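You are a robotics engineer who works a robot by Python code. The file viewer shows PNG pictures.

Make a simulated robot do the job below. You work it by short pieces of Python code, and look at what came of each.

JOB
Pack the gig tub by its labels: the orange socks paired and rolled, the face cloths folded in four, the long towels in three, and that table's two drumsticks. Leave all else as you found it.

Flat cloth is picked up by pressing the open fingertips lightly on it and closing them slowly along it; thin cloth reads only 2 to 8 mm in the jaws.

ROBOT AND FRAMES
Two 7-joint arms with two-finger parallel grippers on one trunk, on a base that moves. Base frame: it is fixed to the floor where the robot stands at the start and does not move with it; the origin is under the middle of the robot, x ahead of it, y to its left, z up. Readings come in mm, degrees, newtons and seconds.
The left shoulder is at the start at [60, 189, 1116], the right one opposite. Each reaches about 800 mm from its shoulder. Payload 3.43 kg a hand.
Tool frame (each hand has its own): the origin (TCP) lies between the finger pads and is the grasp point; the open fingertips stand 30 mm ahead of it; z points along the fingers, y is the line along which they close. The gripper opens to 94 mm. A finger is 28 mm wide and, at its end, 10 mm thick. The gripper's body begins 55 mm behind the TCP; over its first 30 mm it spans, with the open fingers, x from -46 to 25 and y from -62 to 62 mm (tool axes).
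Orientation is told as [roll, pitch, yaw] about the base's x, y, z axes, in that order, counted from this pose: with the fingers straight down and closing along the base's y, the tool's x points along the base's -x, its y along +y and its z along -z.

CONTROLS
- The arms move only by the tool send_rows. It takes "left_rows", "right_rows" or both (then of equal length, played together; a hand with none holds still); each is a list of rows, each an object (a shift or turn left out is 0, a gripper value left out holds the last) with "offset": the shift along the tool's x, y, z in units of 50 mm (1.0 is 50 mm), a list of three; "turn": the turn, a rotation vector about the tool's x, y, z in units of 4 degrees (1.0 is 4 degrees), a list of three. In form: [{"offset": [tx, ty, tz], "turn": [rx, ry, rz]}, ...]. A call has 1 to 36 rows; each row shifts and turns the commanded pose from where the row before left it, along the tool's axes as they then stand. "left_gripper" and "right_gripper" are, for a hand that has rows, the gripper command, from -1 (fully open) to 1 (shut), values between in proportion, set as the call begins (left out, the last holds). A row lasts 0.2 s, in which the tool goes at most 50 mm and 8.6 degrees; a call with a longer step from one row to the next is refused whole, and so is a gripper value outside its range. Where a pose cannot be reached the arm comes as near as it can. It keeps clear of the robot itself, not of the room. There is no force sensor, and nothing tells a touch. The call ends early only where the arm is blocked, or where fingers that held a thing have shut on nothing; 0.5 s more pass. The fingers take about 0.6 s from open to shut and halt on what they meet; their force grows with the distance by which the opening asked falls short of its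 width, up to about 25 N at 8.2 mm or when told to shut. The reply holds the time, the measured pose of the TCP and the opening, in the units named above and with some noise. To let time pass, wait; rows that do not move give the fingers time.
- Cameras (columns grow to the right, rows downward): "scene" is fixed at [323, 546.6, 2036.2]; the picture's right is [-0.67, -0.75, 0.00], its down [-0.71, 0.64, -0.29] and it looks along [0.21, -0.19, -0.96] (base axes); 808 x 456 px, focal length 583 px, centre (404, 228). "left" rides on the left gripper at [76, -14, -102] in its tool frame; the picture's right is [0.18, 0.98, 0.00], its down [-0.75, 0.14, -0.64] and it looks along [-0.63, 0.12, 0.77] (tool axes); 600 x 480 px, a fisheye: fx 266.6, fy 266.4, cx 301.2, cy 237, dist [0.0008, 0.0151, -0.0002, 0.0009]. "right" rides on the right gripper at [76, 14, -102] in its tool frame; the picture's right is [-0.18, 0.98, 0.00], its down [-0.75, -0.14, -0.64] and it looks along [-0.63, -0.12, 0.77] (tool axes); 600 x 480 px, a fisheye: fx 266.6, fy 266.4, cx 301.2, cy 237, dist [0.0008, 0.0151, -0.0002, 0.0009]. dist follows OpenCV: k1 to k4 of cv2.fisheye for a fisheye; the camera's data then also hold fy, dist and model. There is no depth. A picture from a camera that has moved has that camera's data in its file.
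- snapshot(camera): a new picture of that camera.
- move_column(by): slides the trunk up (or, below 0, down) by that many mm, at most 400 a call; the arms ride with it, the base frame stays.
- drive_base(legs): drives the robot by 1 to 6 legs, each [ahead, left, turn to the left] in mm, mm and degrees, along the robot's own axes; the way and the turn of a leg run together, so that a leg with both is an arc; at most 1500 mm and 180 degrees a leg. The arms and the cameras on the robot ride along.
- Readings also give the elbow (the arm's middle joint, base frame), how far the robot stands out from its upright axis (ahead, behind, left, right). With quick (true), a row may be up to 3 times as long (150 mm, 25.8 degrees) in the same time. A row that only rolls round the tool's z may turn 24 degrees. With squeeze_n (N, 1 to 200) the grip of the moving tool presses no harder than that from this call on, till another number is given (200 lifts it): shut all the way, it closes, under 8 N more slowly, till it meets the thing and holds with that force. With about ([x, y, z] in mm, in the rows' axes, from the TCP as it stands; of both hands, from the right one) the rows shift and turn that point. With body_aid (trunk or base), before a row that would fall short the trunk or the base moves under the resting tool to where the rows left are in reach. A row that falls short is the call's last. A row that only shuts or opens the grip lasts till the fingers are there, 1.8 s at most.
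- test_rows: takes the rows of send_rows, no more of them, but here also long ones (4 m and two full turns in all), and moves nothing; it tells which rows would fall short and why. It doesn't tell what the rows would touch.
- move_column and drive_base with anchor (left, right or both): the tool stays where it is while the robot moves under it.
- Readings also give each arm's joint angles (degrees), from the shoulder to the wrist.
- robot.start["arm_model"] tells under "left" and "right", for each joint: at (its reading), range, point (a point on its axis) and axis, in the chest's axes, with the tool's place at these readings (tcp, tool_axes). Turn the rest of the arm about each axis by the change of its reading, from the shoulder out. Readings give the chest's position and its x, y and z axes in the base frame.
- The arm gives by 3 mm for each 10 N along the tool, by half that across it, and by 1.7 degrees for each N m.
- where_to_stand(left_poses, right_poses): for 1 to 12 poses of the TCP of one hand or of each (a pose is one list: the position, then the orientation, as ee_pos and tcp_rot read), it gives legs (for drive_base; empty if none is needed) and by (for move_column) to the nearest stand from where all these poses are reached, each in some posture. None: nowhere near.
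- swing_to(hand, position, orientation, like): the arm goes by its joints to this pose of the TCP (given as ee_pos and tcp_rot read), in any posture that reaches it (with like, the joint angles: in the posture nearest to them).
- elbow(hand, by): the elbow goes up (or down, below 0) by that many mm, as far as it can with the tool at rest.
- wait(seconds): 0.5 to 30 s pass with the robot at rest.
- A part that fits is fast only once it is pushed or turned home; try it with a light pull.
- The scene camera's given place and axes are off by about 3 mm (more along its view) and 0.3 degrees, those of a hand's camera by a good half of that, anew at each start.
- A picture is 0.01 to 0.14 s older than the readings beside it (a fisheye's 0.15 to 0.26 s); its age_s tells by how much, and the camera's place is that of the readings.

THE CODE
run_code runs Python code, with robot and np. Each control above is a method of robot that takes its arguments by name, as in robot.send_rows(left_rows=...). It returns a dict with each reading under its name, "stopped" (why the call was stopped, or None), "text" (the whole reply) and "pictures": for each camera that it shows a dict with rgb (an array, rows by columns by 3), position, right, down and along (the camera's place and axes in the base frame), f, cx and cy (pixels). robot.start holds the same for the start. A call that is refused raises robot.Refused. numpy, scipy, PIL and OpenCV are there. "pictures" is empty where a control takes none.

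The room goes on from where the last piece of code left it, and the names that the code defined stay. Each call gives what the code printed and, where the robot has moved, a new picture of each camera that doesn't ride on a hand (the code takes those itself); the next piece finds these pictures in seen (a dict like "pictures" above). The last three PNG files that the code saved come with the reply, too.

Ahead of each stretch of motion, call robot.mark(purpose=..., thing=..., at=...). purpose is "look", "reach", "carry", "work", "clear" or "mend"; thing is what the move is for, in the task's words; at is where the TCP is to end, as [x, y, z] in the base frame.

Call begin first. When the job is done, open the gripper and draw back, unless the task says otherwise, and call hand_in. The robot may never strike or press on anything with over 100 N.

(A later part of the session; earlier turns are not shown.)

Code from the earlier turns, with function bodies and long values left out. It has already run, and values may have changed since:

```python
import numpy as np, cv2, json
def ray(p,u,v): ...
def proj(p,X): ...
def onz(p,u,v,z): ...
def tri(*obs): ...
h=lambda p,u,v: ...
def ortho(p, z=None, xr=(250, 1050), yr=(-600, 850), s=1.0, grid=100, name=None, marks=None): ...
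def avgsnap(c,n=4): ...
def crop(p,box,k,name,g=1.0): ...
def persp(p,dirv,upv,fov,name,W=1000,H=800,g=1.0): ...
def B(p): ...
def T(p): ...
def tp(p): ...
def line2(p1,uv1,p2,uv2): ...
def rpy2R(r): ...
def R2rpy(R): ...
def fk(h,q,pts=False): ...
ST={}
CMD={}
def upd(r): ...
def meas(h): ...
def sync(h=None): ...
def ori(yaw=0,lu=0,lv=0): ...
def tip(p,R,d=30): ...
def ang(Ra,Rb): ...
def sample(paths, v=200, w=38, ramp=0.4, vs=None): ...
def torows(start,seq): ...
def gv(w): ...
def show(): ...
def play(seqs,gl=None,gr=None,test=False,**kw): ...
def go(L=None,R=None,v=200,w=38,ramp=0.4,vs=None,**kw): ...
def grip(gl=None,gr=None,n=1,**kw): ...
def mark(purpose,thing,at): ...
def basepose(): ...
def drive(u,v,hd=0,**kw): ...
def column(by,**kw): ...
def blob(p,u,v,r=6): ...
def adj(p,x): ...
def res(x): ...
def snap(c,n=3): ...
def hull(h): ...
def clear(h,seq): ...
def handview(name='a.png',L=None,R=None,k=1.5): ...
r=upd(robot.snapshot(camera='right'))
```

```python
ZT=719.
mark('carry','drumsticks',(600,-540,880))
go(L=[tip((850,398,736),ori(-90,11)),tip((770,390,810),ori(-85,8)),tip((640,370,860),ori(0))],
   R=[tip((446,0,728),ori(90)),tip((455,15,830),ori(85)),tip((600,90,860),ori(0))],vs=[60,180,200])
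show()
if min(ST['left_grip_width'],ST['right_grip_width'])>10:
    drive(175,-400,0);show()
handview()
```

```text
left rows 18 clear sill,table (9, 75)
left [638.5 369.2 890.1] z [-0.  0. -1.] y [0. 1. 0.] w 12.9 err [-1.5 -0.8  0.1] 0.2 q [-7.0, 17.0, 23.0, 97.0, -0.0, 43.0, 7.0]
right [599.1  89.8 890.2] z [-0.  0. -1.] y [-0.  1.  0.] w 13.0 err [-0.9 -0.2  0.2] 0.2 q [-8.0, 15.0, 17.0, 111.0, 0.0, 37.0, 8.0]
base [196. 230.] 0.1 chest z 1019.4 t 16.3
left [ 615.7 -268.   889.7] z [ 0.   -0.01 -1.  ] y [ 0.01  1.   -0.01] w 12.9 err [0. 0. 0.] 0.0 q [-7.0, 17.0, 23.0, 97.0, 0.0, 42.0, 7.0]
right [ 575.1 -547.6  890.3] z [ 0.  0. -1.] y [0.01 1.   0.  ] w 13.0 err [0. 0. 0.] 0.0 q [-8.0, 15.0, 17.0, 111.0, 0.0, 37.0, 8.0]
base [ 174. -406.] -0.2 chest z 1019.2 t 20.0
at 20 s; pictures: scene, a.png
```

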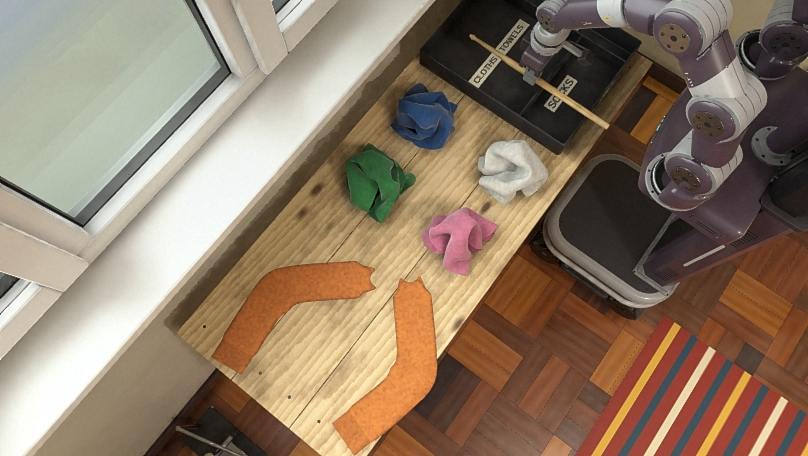

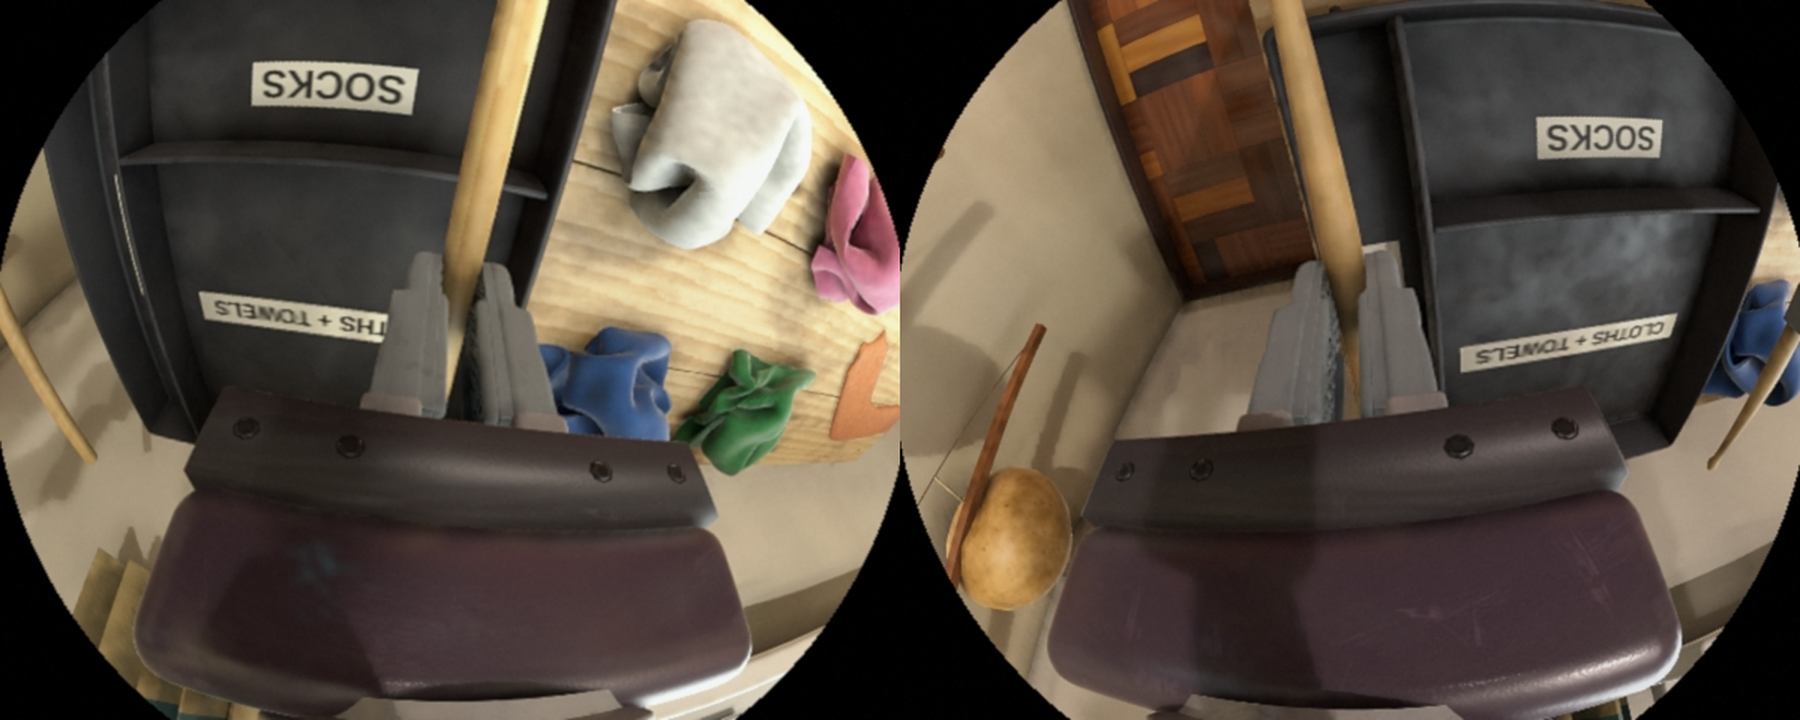

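```python
S3=snap('scene',6);L3=snap('left');R3=snap('right')
def gam(p,g):
    q=dict(p);q['rgb']=(255*(p['rgb']/255.)**g).astype(np.uint8);return q
Lp=lambda u,v:(L3,u/1.5,v/1.5)
Rp=lambda u,v:(R3,(u-900)/1.5,v/1.5)
print('socks label corners',tri(Lp(252,62),Rp(1536,117)),tri(Lp(414,115),Rp(1661,157)),tri(Lp(199,291),Rp(1460,346)))
print('divider ends',tri(Lp(121,161),Rp(1432,226)),tri(Lp(547,197),Rp(1760,210)))
print('left stick tip',tri((S3,470,35),Rp(1710,468)),'butt',onz(S3,608,127,865))
print('right stick far end',onz(*Lp(94,461),866))
ortho(gam(R3,.55),z=772,xr=(430,900),yr=(-620,-180),s=2.2,grid=50,name='a.png')
ortho(gam(L3,.55),z=772,xr=(430,930),yr=(-620,-180),s=2.2,grid=50,name='b.png')
ortho(S3,z=722,xr=(360,900),yr=(180,700),s=2.2,grid=50,name='c.png')
```

```text
socks label corners (array([ 539.2, -415.9,  722.4]), [1.0, 1.0]) (array([ 569.2, -302. ,  721.8]), [1.2, 1.2]) (array([ 731.8, -480.2,  719.3]), [0.9, 0.9])
divider ends (array([ 597.7, -503. ,  762. ]), [2.2, 2.2]) (array([ 596.9, -215.6,  766.3]), [1.2, 1.2])
left stick tip (array([ 786.7, -271.9,  868.2]), [1.0, 1.0]) butt [ 408.38380136 -268.38239846  865.        ]
right stick far end [ 818.67623453 -546.62087986  866.        ]
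at 20 s; pictures: a.png, b.png, c.png
```

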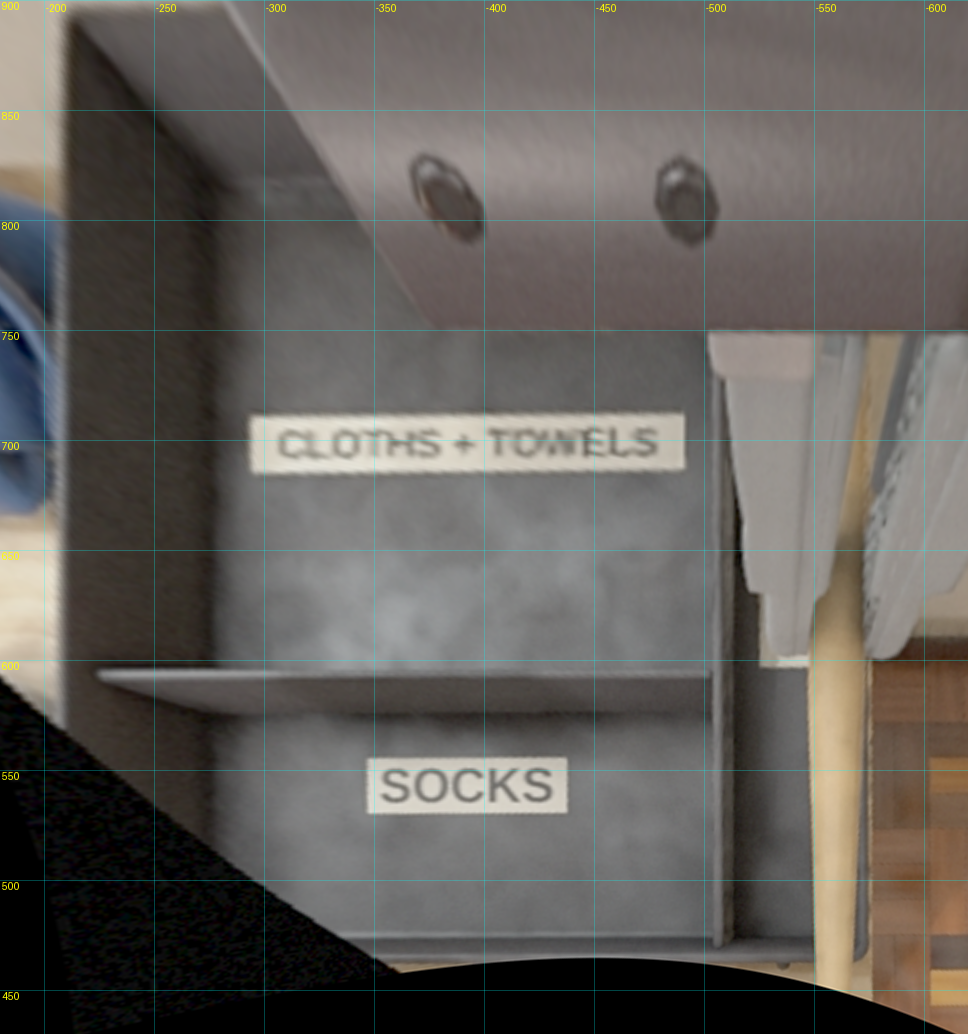

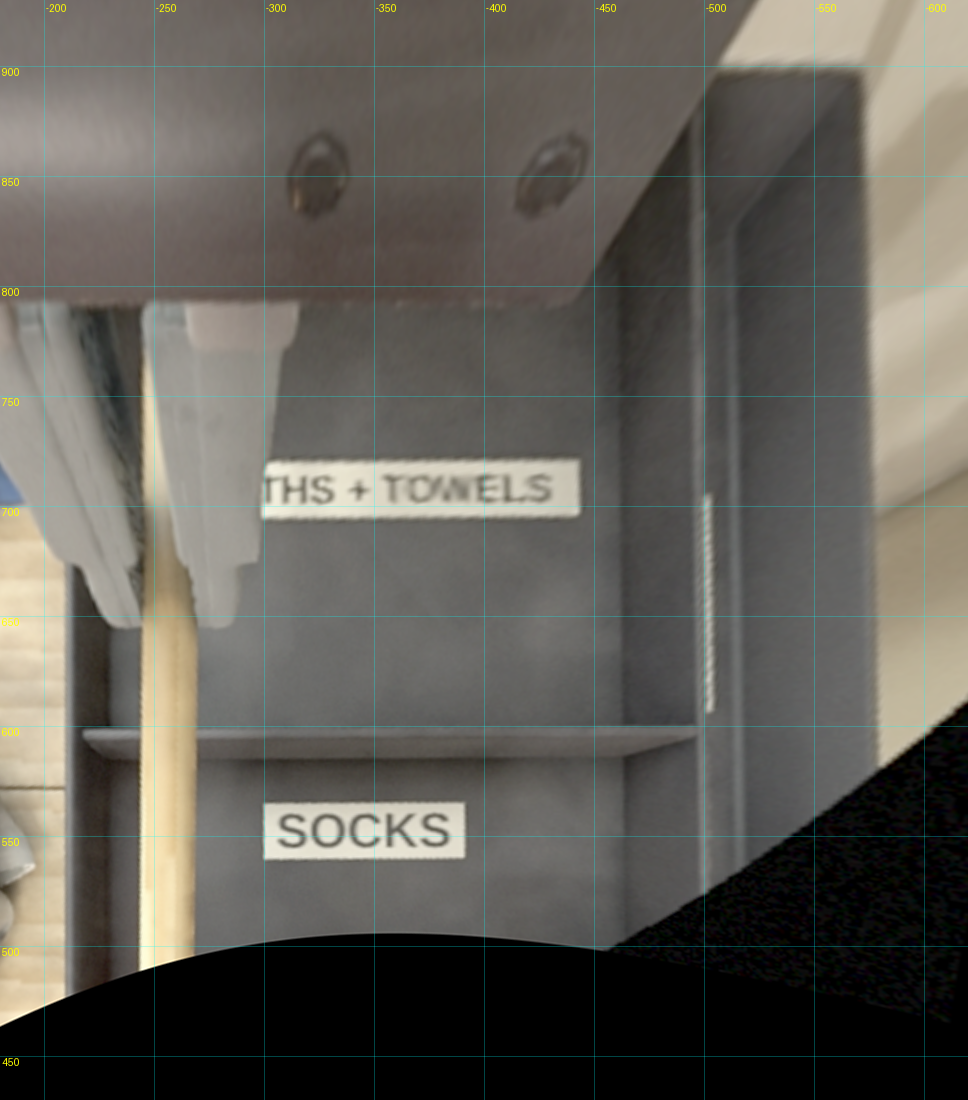

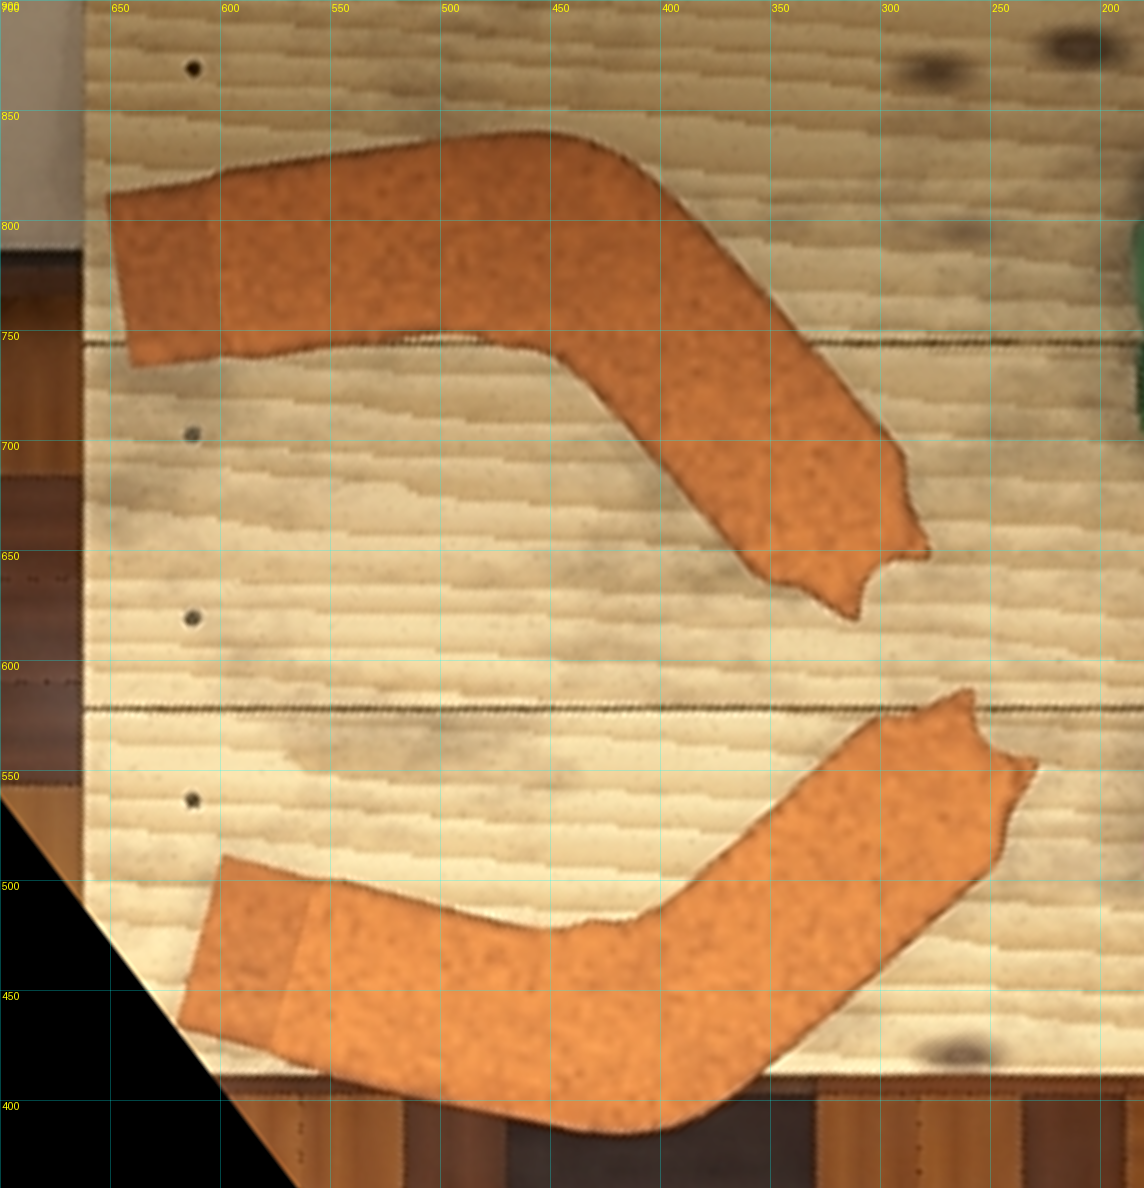

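```python
def totool(p,h,pose=None):
    o,R=pose or meas(h);q=dict(p);q['position']=R.T@(p['position']-o)
    for k in('right','down','along'): q[k]=R.T@p[k]
    return q
def onx(p,u,v,x):
    o,d=ray(p,u,v); return o+d*(x-o[0])/d[0]
Lt=totool(L3,'left')
crop(gam(L3,.7),(220,140,400,310),6,'a.png')
for uv in [(443,255),(412,258),(405,290),(392,292),(372,393),(361,398),(446,400),(484,266),(509,268),(513,306),(527,308),(549,411)]:
    print(uv,onx(Lt,uv[0]/1.5,uv[1]/1.5,14).round(1))
```

```text
(443, 255) [14.  -6.2 25.8]
(412, 258) [ 14.  -16.7  19.5]
(405, 290) [ 14.  -16.9  -2.1]
(392, 292) [ 14.  -20.5  -4.3]
(372, 393) [ 14.  -19.9 -45. ]
(361, 398) [ 14.  -22.  -46.9]
(446, 400) [ 14.   -4.2 -44.1]
(484, 266) [14.   8.5 22.6]
(509, 268) [14.  17.9 24.7]
(513, 306) [14.  16.  -1.2]
(527, 308) [14.  20.6 -0.9]
(549, 411) [ 14.   19.5 -43.6]
at 20 s; pictures: a.png
```

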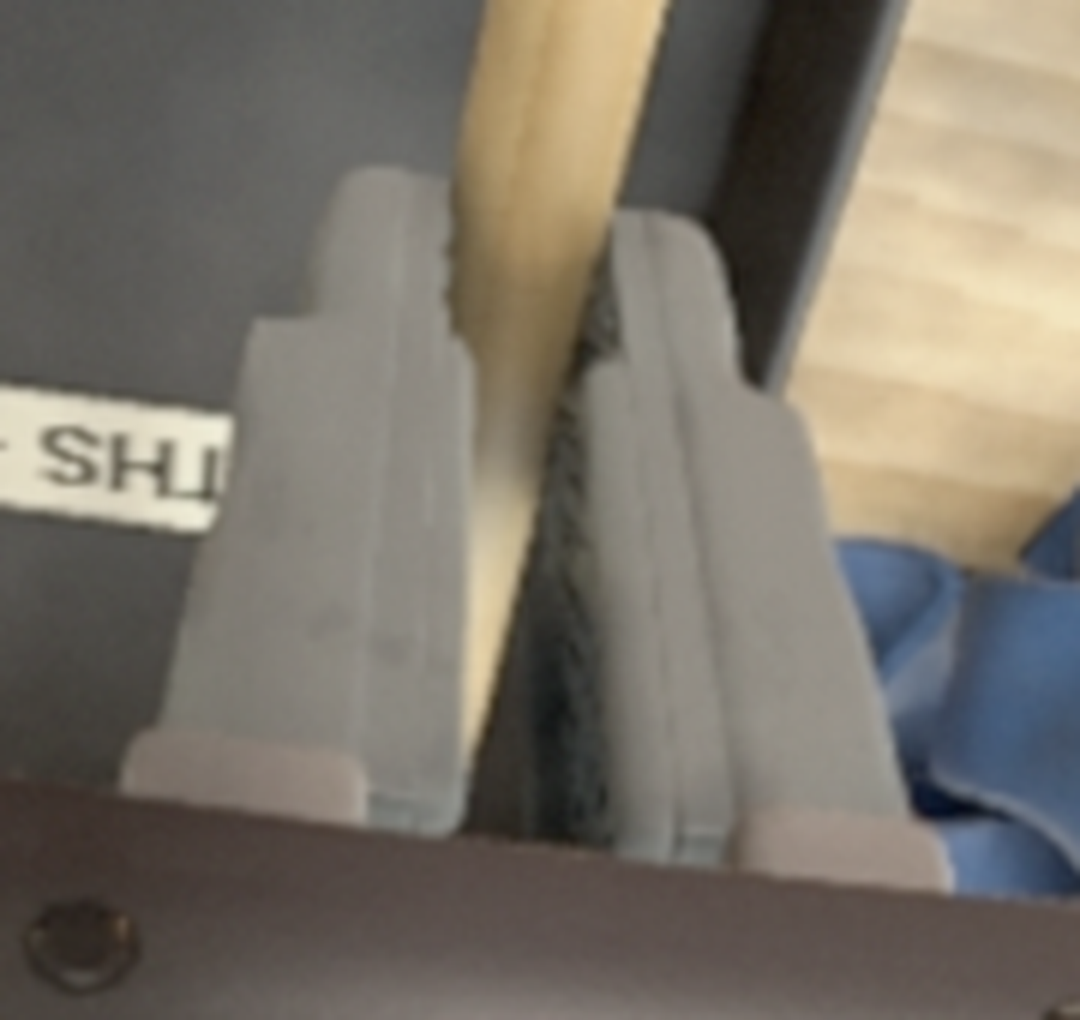

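```python
mark('carry','drumsticks',(632,-541,755))
go(R=[tip((625,-542,825),ori(0)),tip((632,-541,790),ori(0))],v=150)
R4=snap('right');L4=snap('left')
ortho(gam(R4,.55),z=772,xr=(480,760),yr=(-620,-440),s=3.5,grid=20,name='a.png')
handview('b.png',gam(L4,.7),gam(R4,.7));show()
```

```text
left [ 615.5 -268.8  890. ] z [ 0. -0. -1.] y [ 0.01  1.   -0.  ] w 12.9 err [-0.1 -0.8  0.3] 0.1 q [-7.0, 17.0, 23.0, 98.0, 0.0, 42.0, 7.0]
right [ 631.8 -541.9  820.5] z [ 0.  0. -1.] y [0.01 1.   0.  ] w 13.0 err [-0.2 -0.9  0.5] 0.4 q [-8.0, 31.0, 18.0, 98.0, 0.0, 33.0, 8.0]
base [ 174. -406.] -0.2 chest z 1019.3 t 21.6
at 22 s; pictures: scene, a.png, b.png
```

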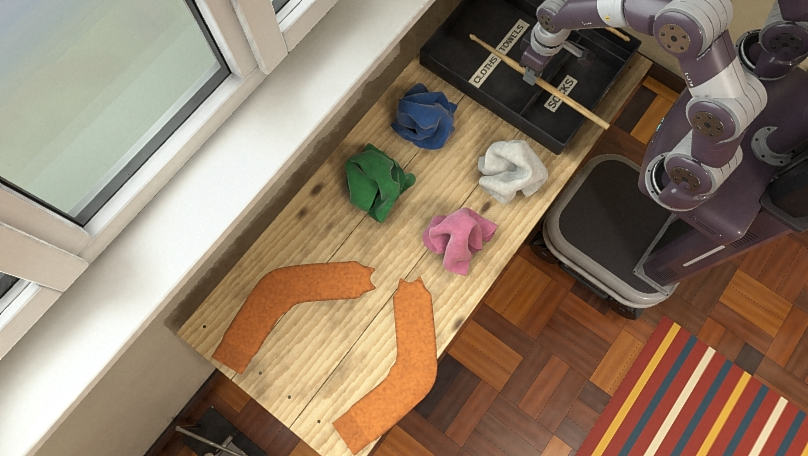

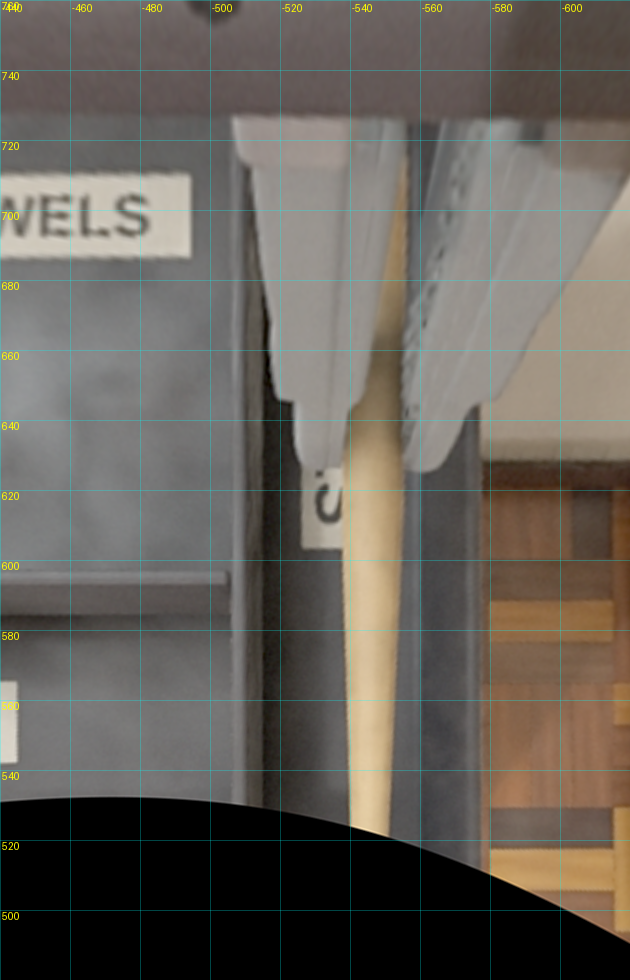

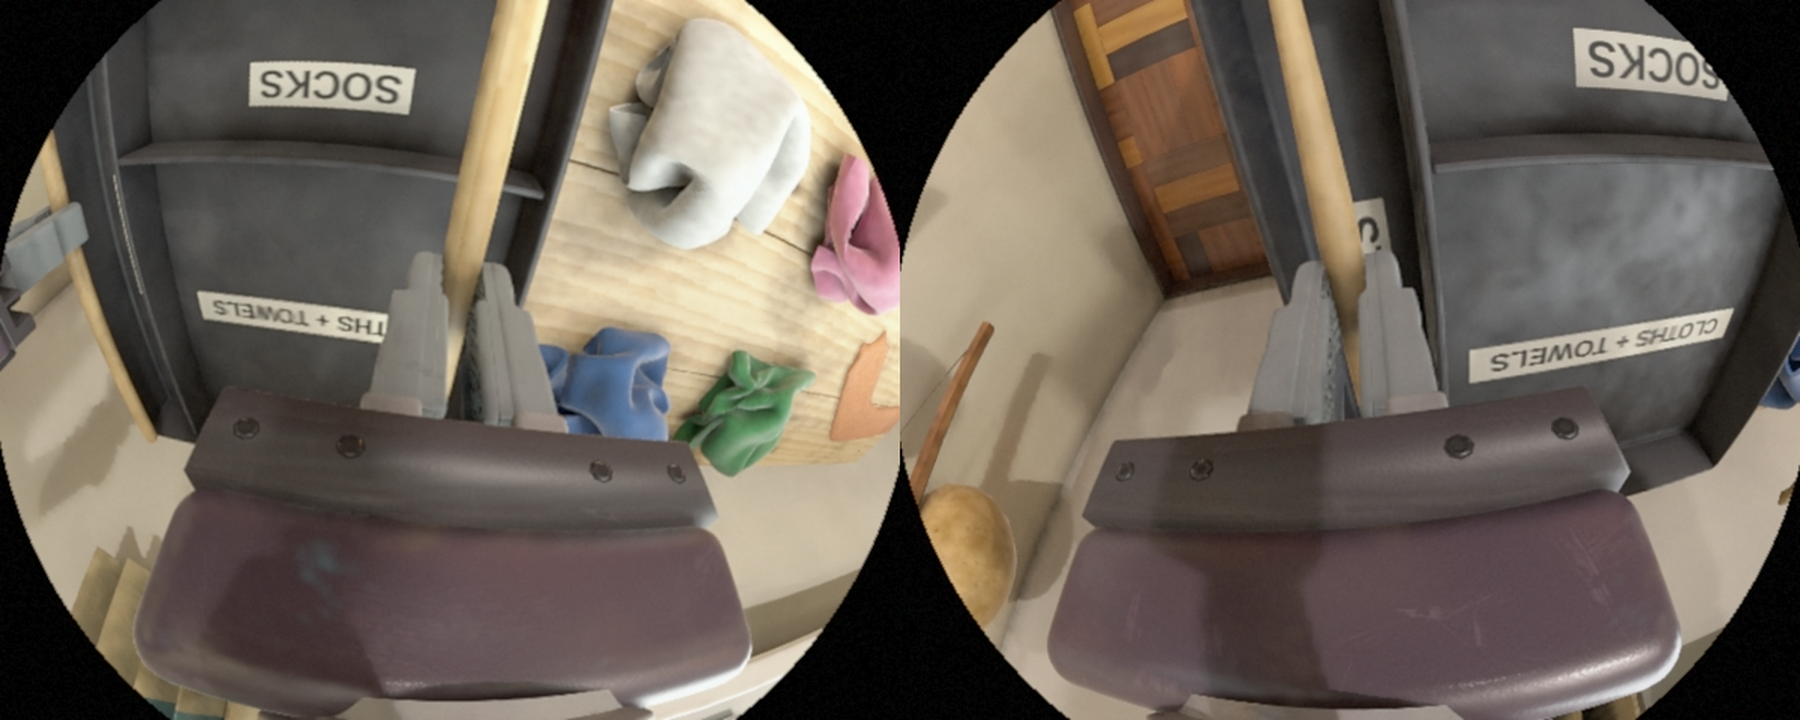

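```python
print('ends',onz(S3,629,39.5,796).round(),onz(L4,154/1.5,441/1.5,796).round())
mark('carry','drumsticks',(630,-544,757))
go(R=[tip((630,-544,727),ori(0))],v=80)
show()
mark('clear','drumsticks',(430,-660,900))
grip(gr=21)
go(R=[tip((630,-544,800),ori(0))],v=150)
mark('carry','drumsticks',(697,-534,820))
go(R=[tip((540,-620,850),ori(0)),tip((430,-680,870),ori(0))],L=[tip((660,-400,850),ori(0)),tip((697,-532,800),ori(0))],v=200)
L4=snap('left')
ortho(gam(L4,.55),z=772,xr=(540,820),yr=(-620,-440),s=3.5,grid=20,name='a.png')
handview('b.png',gam(L4,.7));show()
```

```text
ends [ 491. -547.  796.] [ 875. -540.  796.]
left [ 615.5 -268.8  890. ] z [ 0. -0. -1.] y [ 0.01  1.   -0.  ] w 12.9 err [-0.1 -0.8  0.3] 0.1 q [-7.0, 17.0, 23.0, 98.0, 0.0, 42.0, 7.0]
right [ 629.3 -544.9  757.1] z [ 0.  0. -1.] y [-0.  1.  0.] w 13.0 err [-0.7 -0.9  0.1] 0.1 q [-8.0, 38.0, 22.0, 95.0, -0.0, 25.0, 7.0]
base [ 174. -406.] -0.2 chest z 1019.3 t 23.4
STOPPED stopped in row 9 (left hand): the held thing left the tool; the commanded pose is now the measured one
left [ 681.8 -474.4  857.4] z [ 0.  0. -1.] y [-0.  1.  0.] w 0.0 err [0. 0. 0.] 0.0 q [-30.0, 48.0, 10.0, 66.0, 0.0, 56.0, 30.0]
right [ 458.9 -668.1  896.8] z [-0.  0. -1.] y [-0.  1.  0.] w 21.1 err [0. 0. 0.] 0.0 q [17.0, -4.0, 22.0, 132.0, 0.0, 30.0, -18.0]
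base [ 174. -406.] -0.2 chest z 1019.5 t 27.4
Traceback (most recent call last):
  File "code19", line 9, in <module>
    go(R=[tip((540,-620,850),ori(0)),tip((430,-680,870),ori(0))],L=[tip((660,-400,850),ori(0)),tip((697,-532,800),ori(0))],v=200)
    ~~^^^^^^^^^^^^^^^^^^^^^^^^^^^^^^^^^^^^^^^^^^^^^^^^^^^^^^^^^^^^^^^^^^^^^^^^^^^^^^^^^^^^^^^^^^^^^^^^^^^^^^^^^^^^^^^^^^^^^^^^^^^
  File "code7", line 82, in go
    return play(sample(paths,v,w,ramp,vs),**kw)
  File "code7", line 76, in play
    print('STOPPED',r['stopped']);sync();show();raise Exception('stopped')
                                                ^^^^^^^^^^^^^^^^^^^^^^^^^^
Exception: stopped
at 28 s; pictures: scene
```

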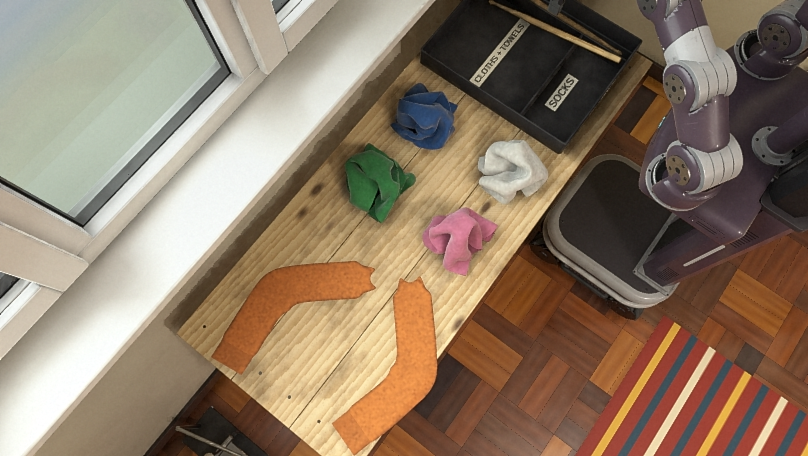

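```python
S4=snap('scene');L4=snap('left');R4=snap('right')
handview('b.png',gam(L4,.7),gam(R4,.7))
crop(S4,(400,0,680,180),5,'a.png',0.7)
```

```text
at 28 s; pictures: b.png, a.png
```

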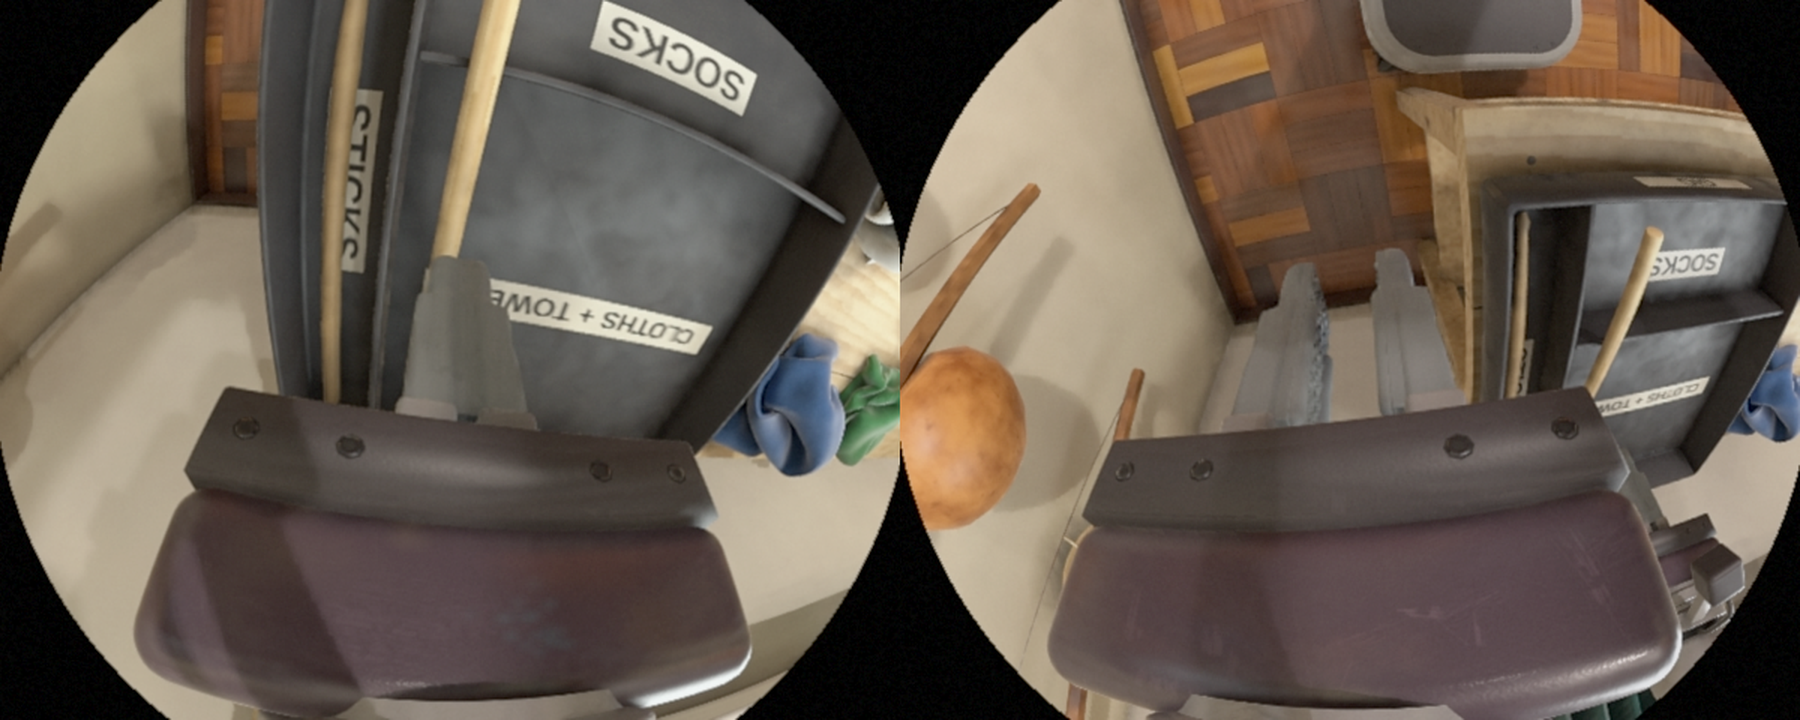

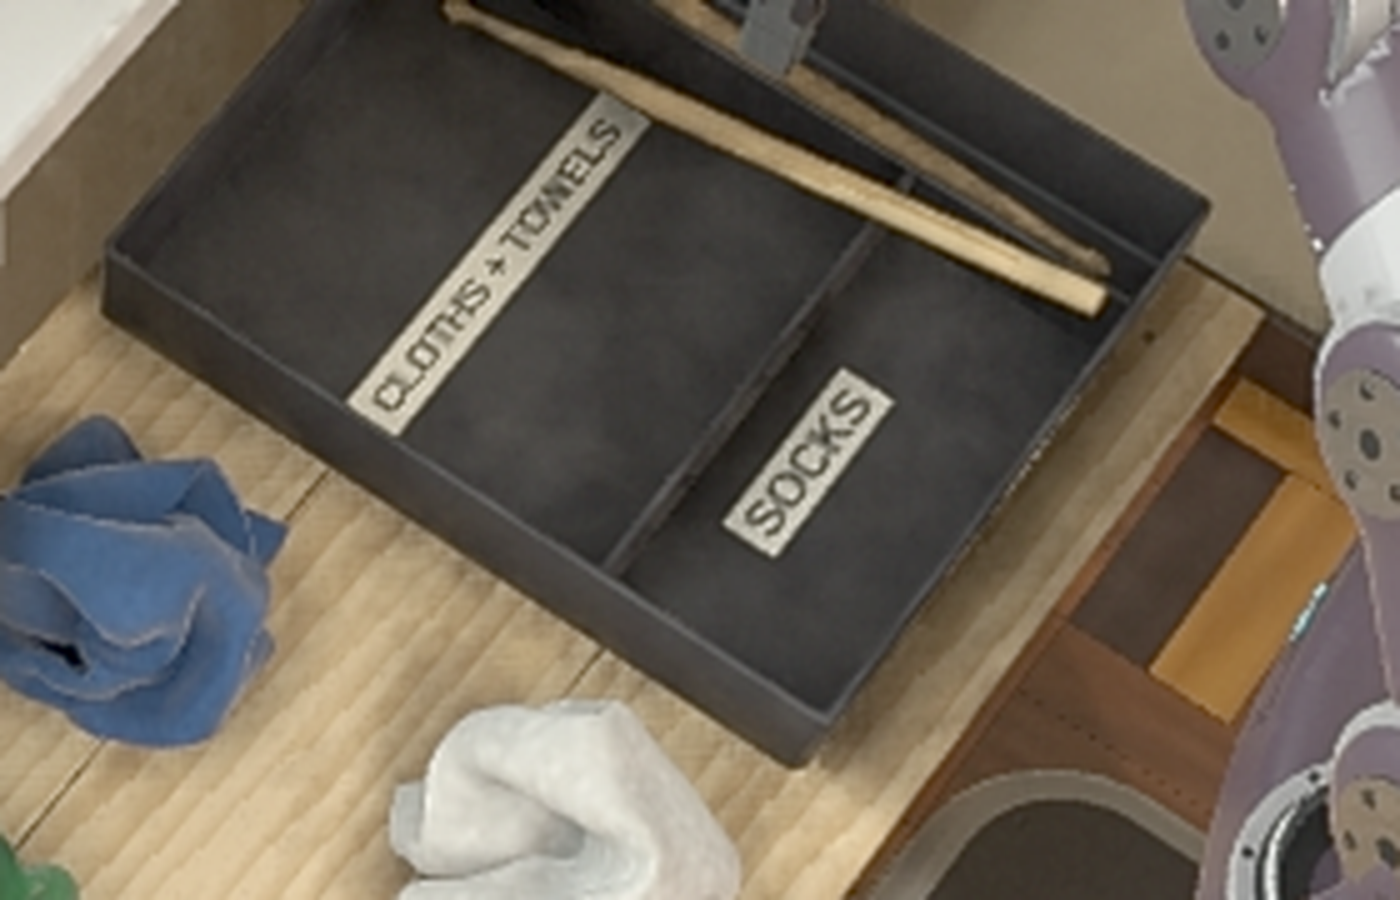

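```python
butt=tri((S4,400+1100/5-.4,302/5-.4),(R4,(1655-900)/1.5,233/1.5));print(butt)
tp_=onz(S4,400+450/5-.4,12/5-.4,727);print(tp_,np.linalg.norm(tp_-butt[0]))
a,b=butt[0],tp_
for uv in [(502,0),(487,65),(466,160),(446,255)]:
    o,d=ray(L4,uv[0]/1.5,uv[1]/1.5);e=(b-a)/np.linalg.norm(b-a)
    t=np.linalg.lstsq(np.c_[d,-e],a-o,rcond=None)[0];print((o+t[0]*d).round(1),(a+t[1]*e).round(1))
ortho(gam(L4,.55),z=767,xr=(540,820),yr=(-620,-400),s=3.5,grid=20,name='a.png')
```

```text
(array([ 480.3, -480.1,  800.8]), [0.8, 0.8])
[ 849.75204417 -477.72465365  727.        ] 376.75840430109116
[ 569.6 -476.   783.2] [ 569.6 -479.5  783. ]
[ 598.6 -475.6  777.4] [ 598.5 -479.3  777.2]
[ 645.1 -475.   768.2] [ 645.1 -479.   767.9]
[ 702.8 -474.2  756.7] [ 702.8 -478.7  756.4]
at 28 s; pictures: a.png
```

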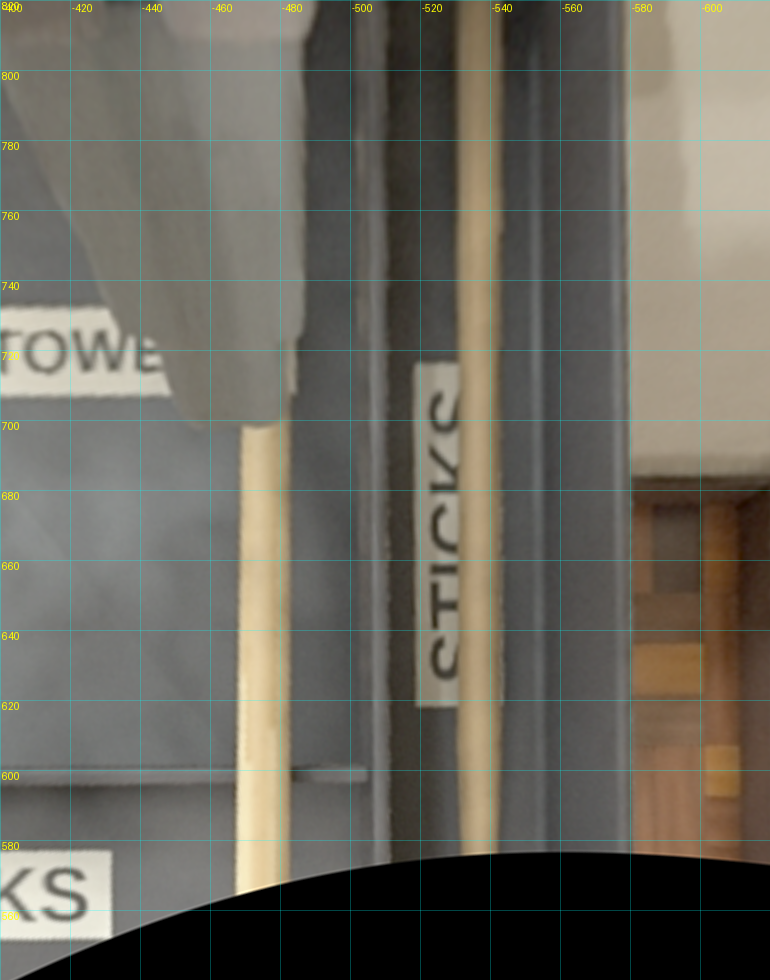

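```python
Rg=ori(0,-11.3);c=np.array([652,-475,766.5])
mark('mend','drumsticks',tip(c+Rg[:,2]*12,Rg)[0])
go(L=[tip(c-Rg[:,2]*25,Rg),tip(c+Rg[:,2]*12,Rg)],gl=27,v=100)
handview('a.png')
grip(gl=0,squeeze_n=25)
show();handview('b.png')
```

```text
left [ 680.3 -473.7  856.8] z [ 0.  0. -1.] y [-0.  1.  0.] w 0.0 err [24.8  1.3 72.6] 11.3 q [-29.0, 50.0, 4.0, 71.0, 0.0, 55.0, 30.0]
right [ 458.4 -668.2  897. ] z [-0.  0. -1.] y [-0.  1.  0.] w 21.1 err [-0.5 -0.1  0.2] 0.0 q [17.0, -6.0, 26.0, 129.0, 0.0, 31.0, -18.0]
base [ 174. -406.] -0.2 chest z 1023.2 t 29.7
at 30 s; pictures: scene, a.png, b.png
```

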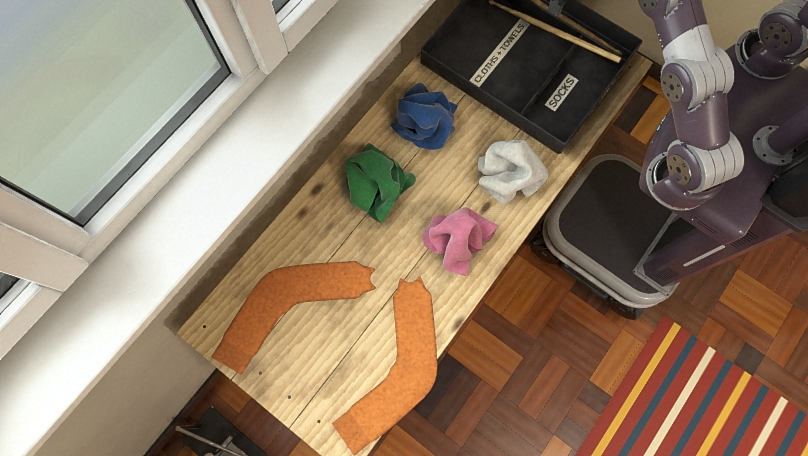

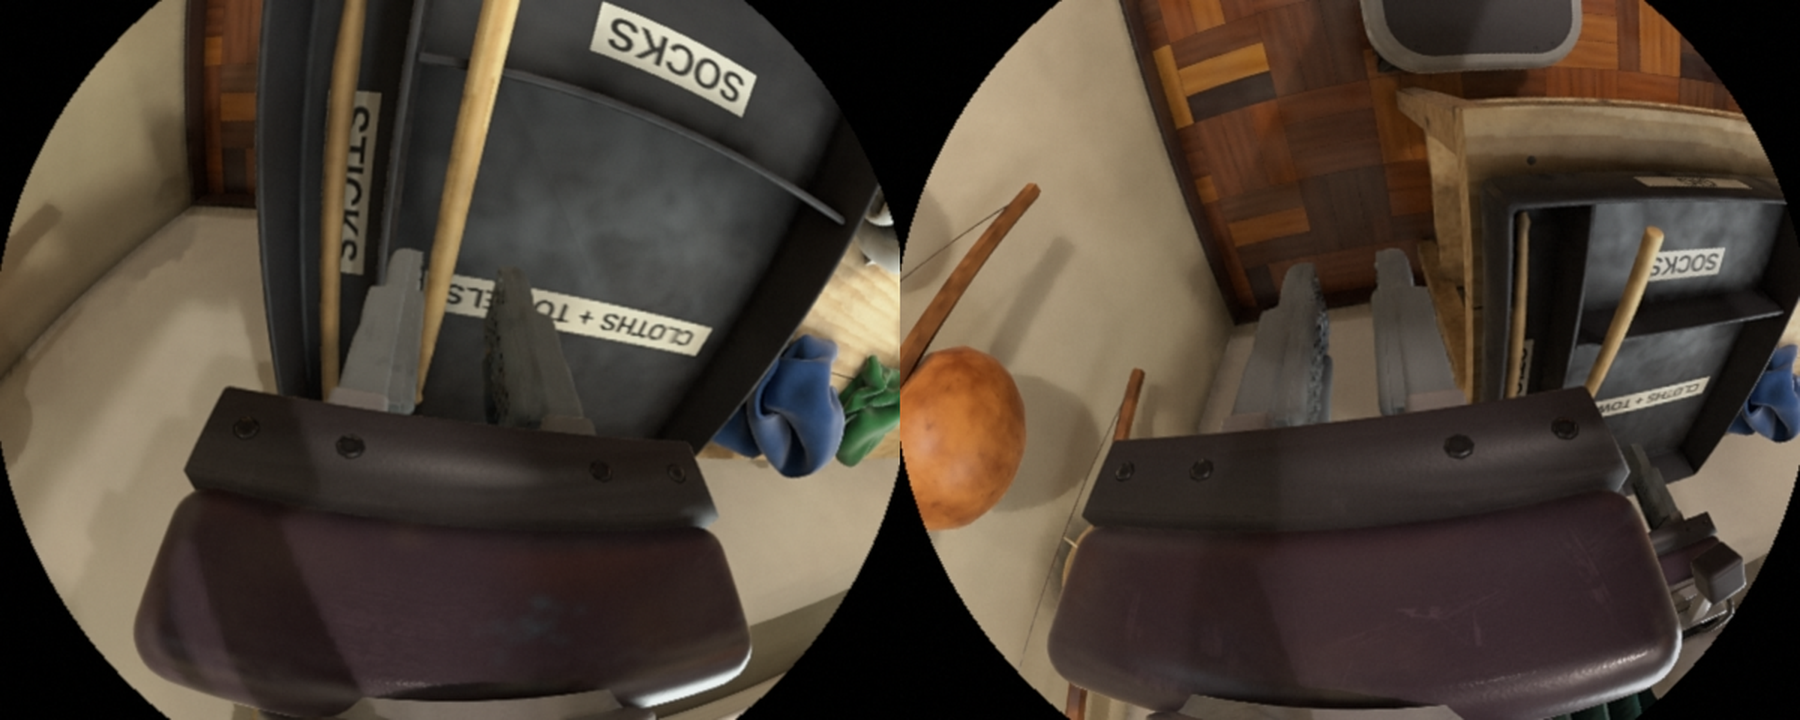

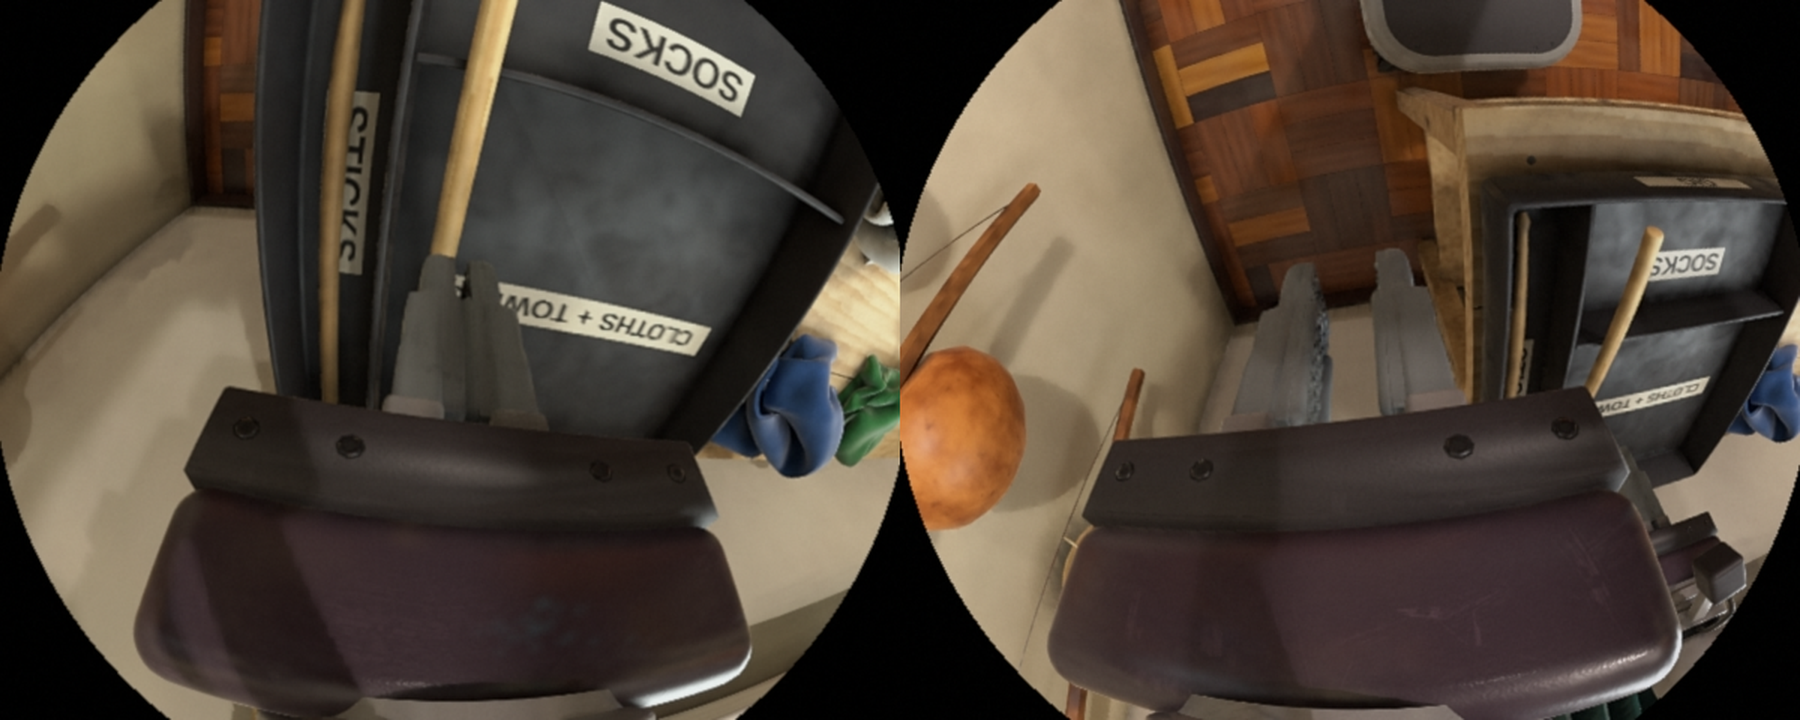

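```python
LAST={}
def play(seqs,gl=None,gr=None,test=False,force=False,notest=False,tol=7,**kw):
    N=len(next(iter(seqs.values())))
    for h in seqs:
        c=clear(h,seqs[h])
        if test or c[0]<12 or c[1]<8: print(h,'rows',N,'clear sill,table',c)
        if not test and (c[0]<3 or c[1]<2) and not force: raise Exception('clearance')
    if test or (N>1 and not notest):
        k=int(np.ceil(N/36));idx=list(range(N-1,-1,-k))[::-1]
        r=robot.test_rows(**{h+'_rows':torows(CMD[h],[seqs[h][i] for i in idx]) for h in seqs})
        if test: print(r['text']);return r
        if 'every row is in reach' not in r['text']: print(r['text']);raise Exception('reach')
    nc=int(np.ceil(N/36));cuts=np.linspace(0,N,nc+1).round().astype(int)
    for a,b in zip(cuts[:-1],cuts[1:]):
        args={h+'_rows':torows(CMD[h],seqs[h][a:b]) for h in seqs}
        if gl is not None and a==0: args['left_gripper']=gv(gl)
        if gr is not None and a==0: args['right_gripper']=gv(gr)
        r=upd(robot.send_rows(**args,**kw));LAST['r']=r
        for h in seqs: CMD[h]=seqs[h][b-1]
        extra=r['text'].split('time:')[0].strip()
        if r['stopped']:
            print('STOPPED',r['stopped']);sync();show();raise Exception('stopped')
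        if any(np.linalg.norm(meas(h)[0]-CMD[h][0])>tol or ang(meas(h)[1],CMD[h][1])>4 for h in seqs):
            print('OFF',r['text'][:600]);show();sync();raise Exception('off')
    return r
sync()
c=np.array([652,-475,766.5]);Rg=ori(0,1)
mark('mend','drumsticks',(652,-475,784))
go(L=[tip(c+[0,0,25],Rg),tip(c-[0,0,12],Rg)],gl=27,v=100)
print(LAST['r']['text'])
handview('a.png')
```

```text
time: 31.4
left_ee_pos: [729.2, -344.1, 784.7]
left_tcp_rot: [-0.1, -0.8, 10.9]
left_grip_width: 27.0
left_joint angles: [-31.3, 51.3, 9.8, 76.9, -0.5, 41.1, 32.2]
left_elbow: [531.7, -269.8, 1169.0]
right_ee_pos: [575.5, -570.5, 897.0]
right_tcp_rot: [0.2, 0.1, 10.9]
right_grip_width: 21.1
right_joint angles: [17.3, -6.4, 26.5, 129.3, 0.2, 30.7, -17.9]
right_elbow: [408.0, -550.0, 1317.8]
left joints allow a turn about the tool's z of: [200.0, -140.0]
trunk travel left (down, up): [-595.0, 395.0]
robot x, y, heading: [247.2, -365.7, 10.6]
stands out: [530.0, 260.0, 280.0, 310.0]
chest position: [247.5, -367.7, 1023.2]
chest axes: [[0.9834, 0.1815, -0.0014], [-0.1815, 0.9834, 0.001], [0.0016, -0.0007, 1.0]]
at 31 s; pictures: scene, a.png
```

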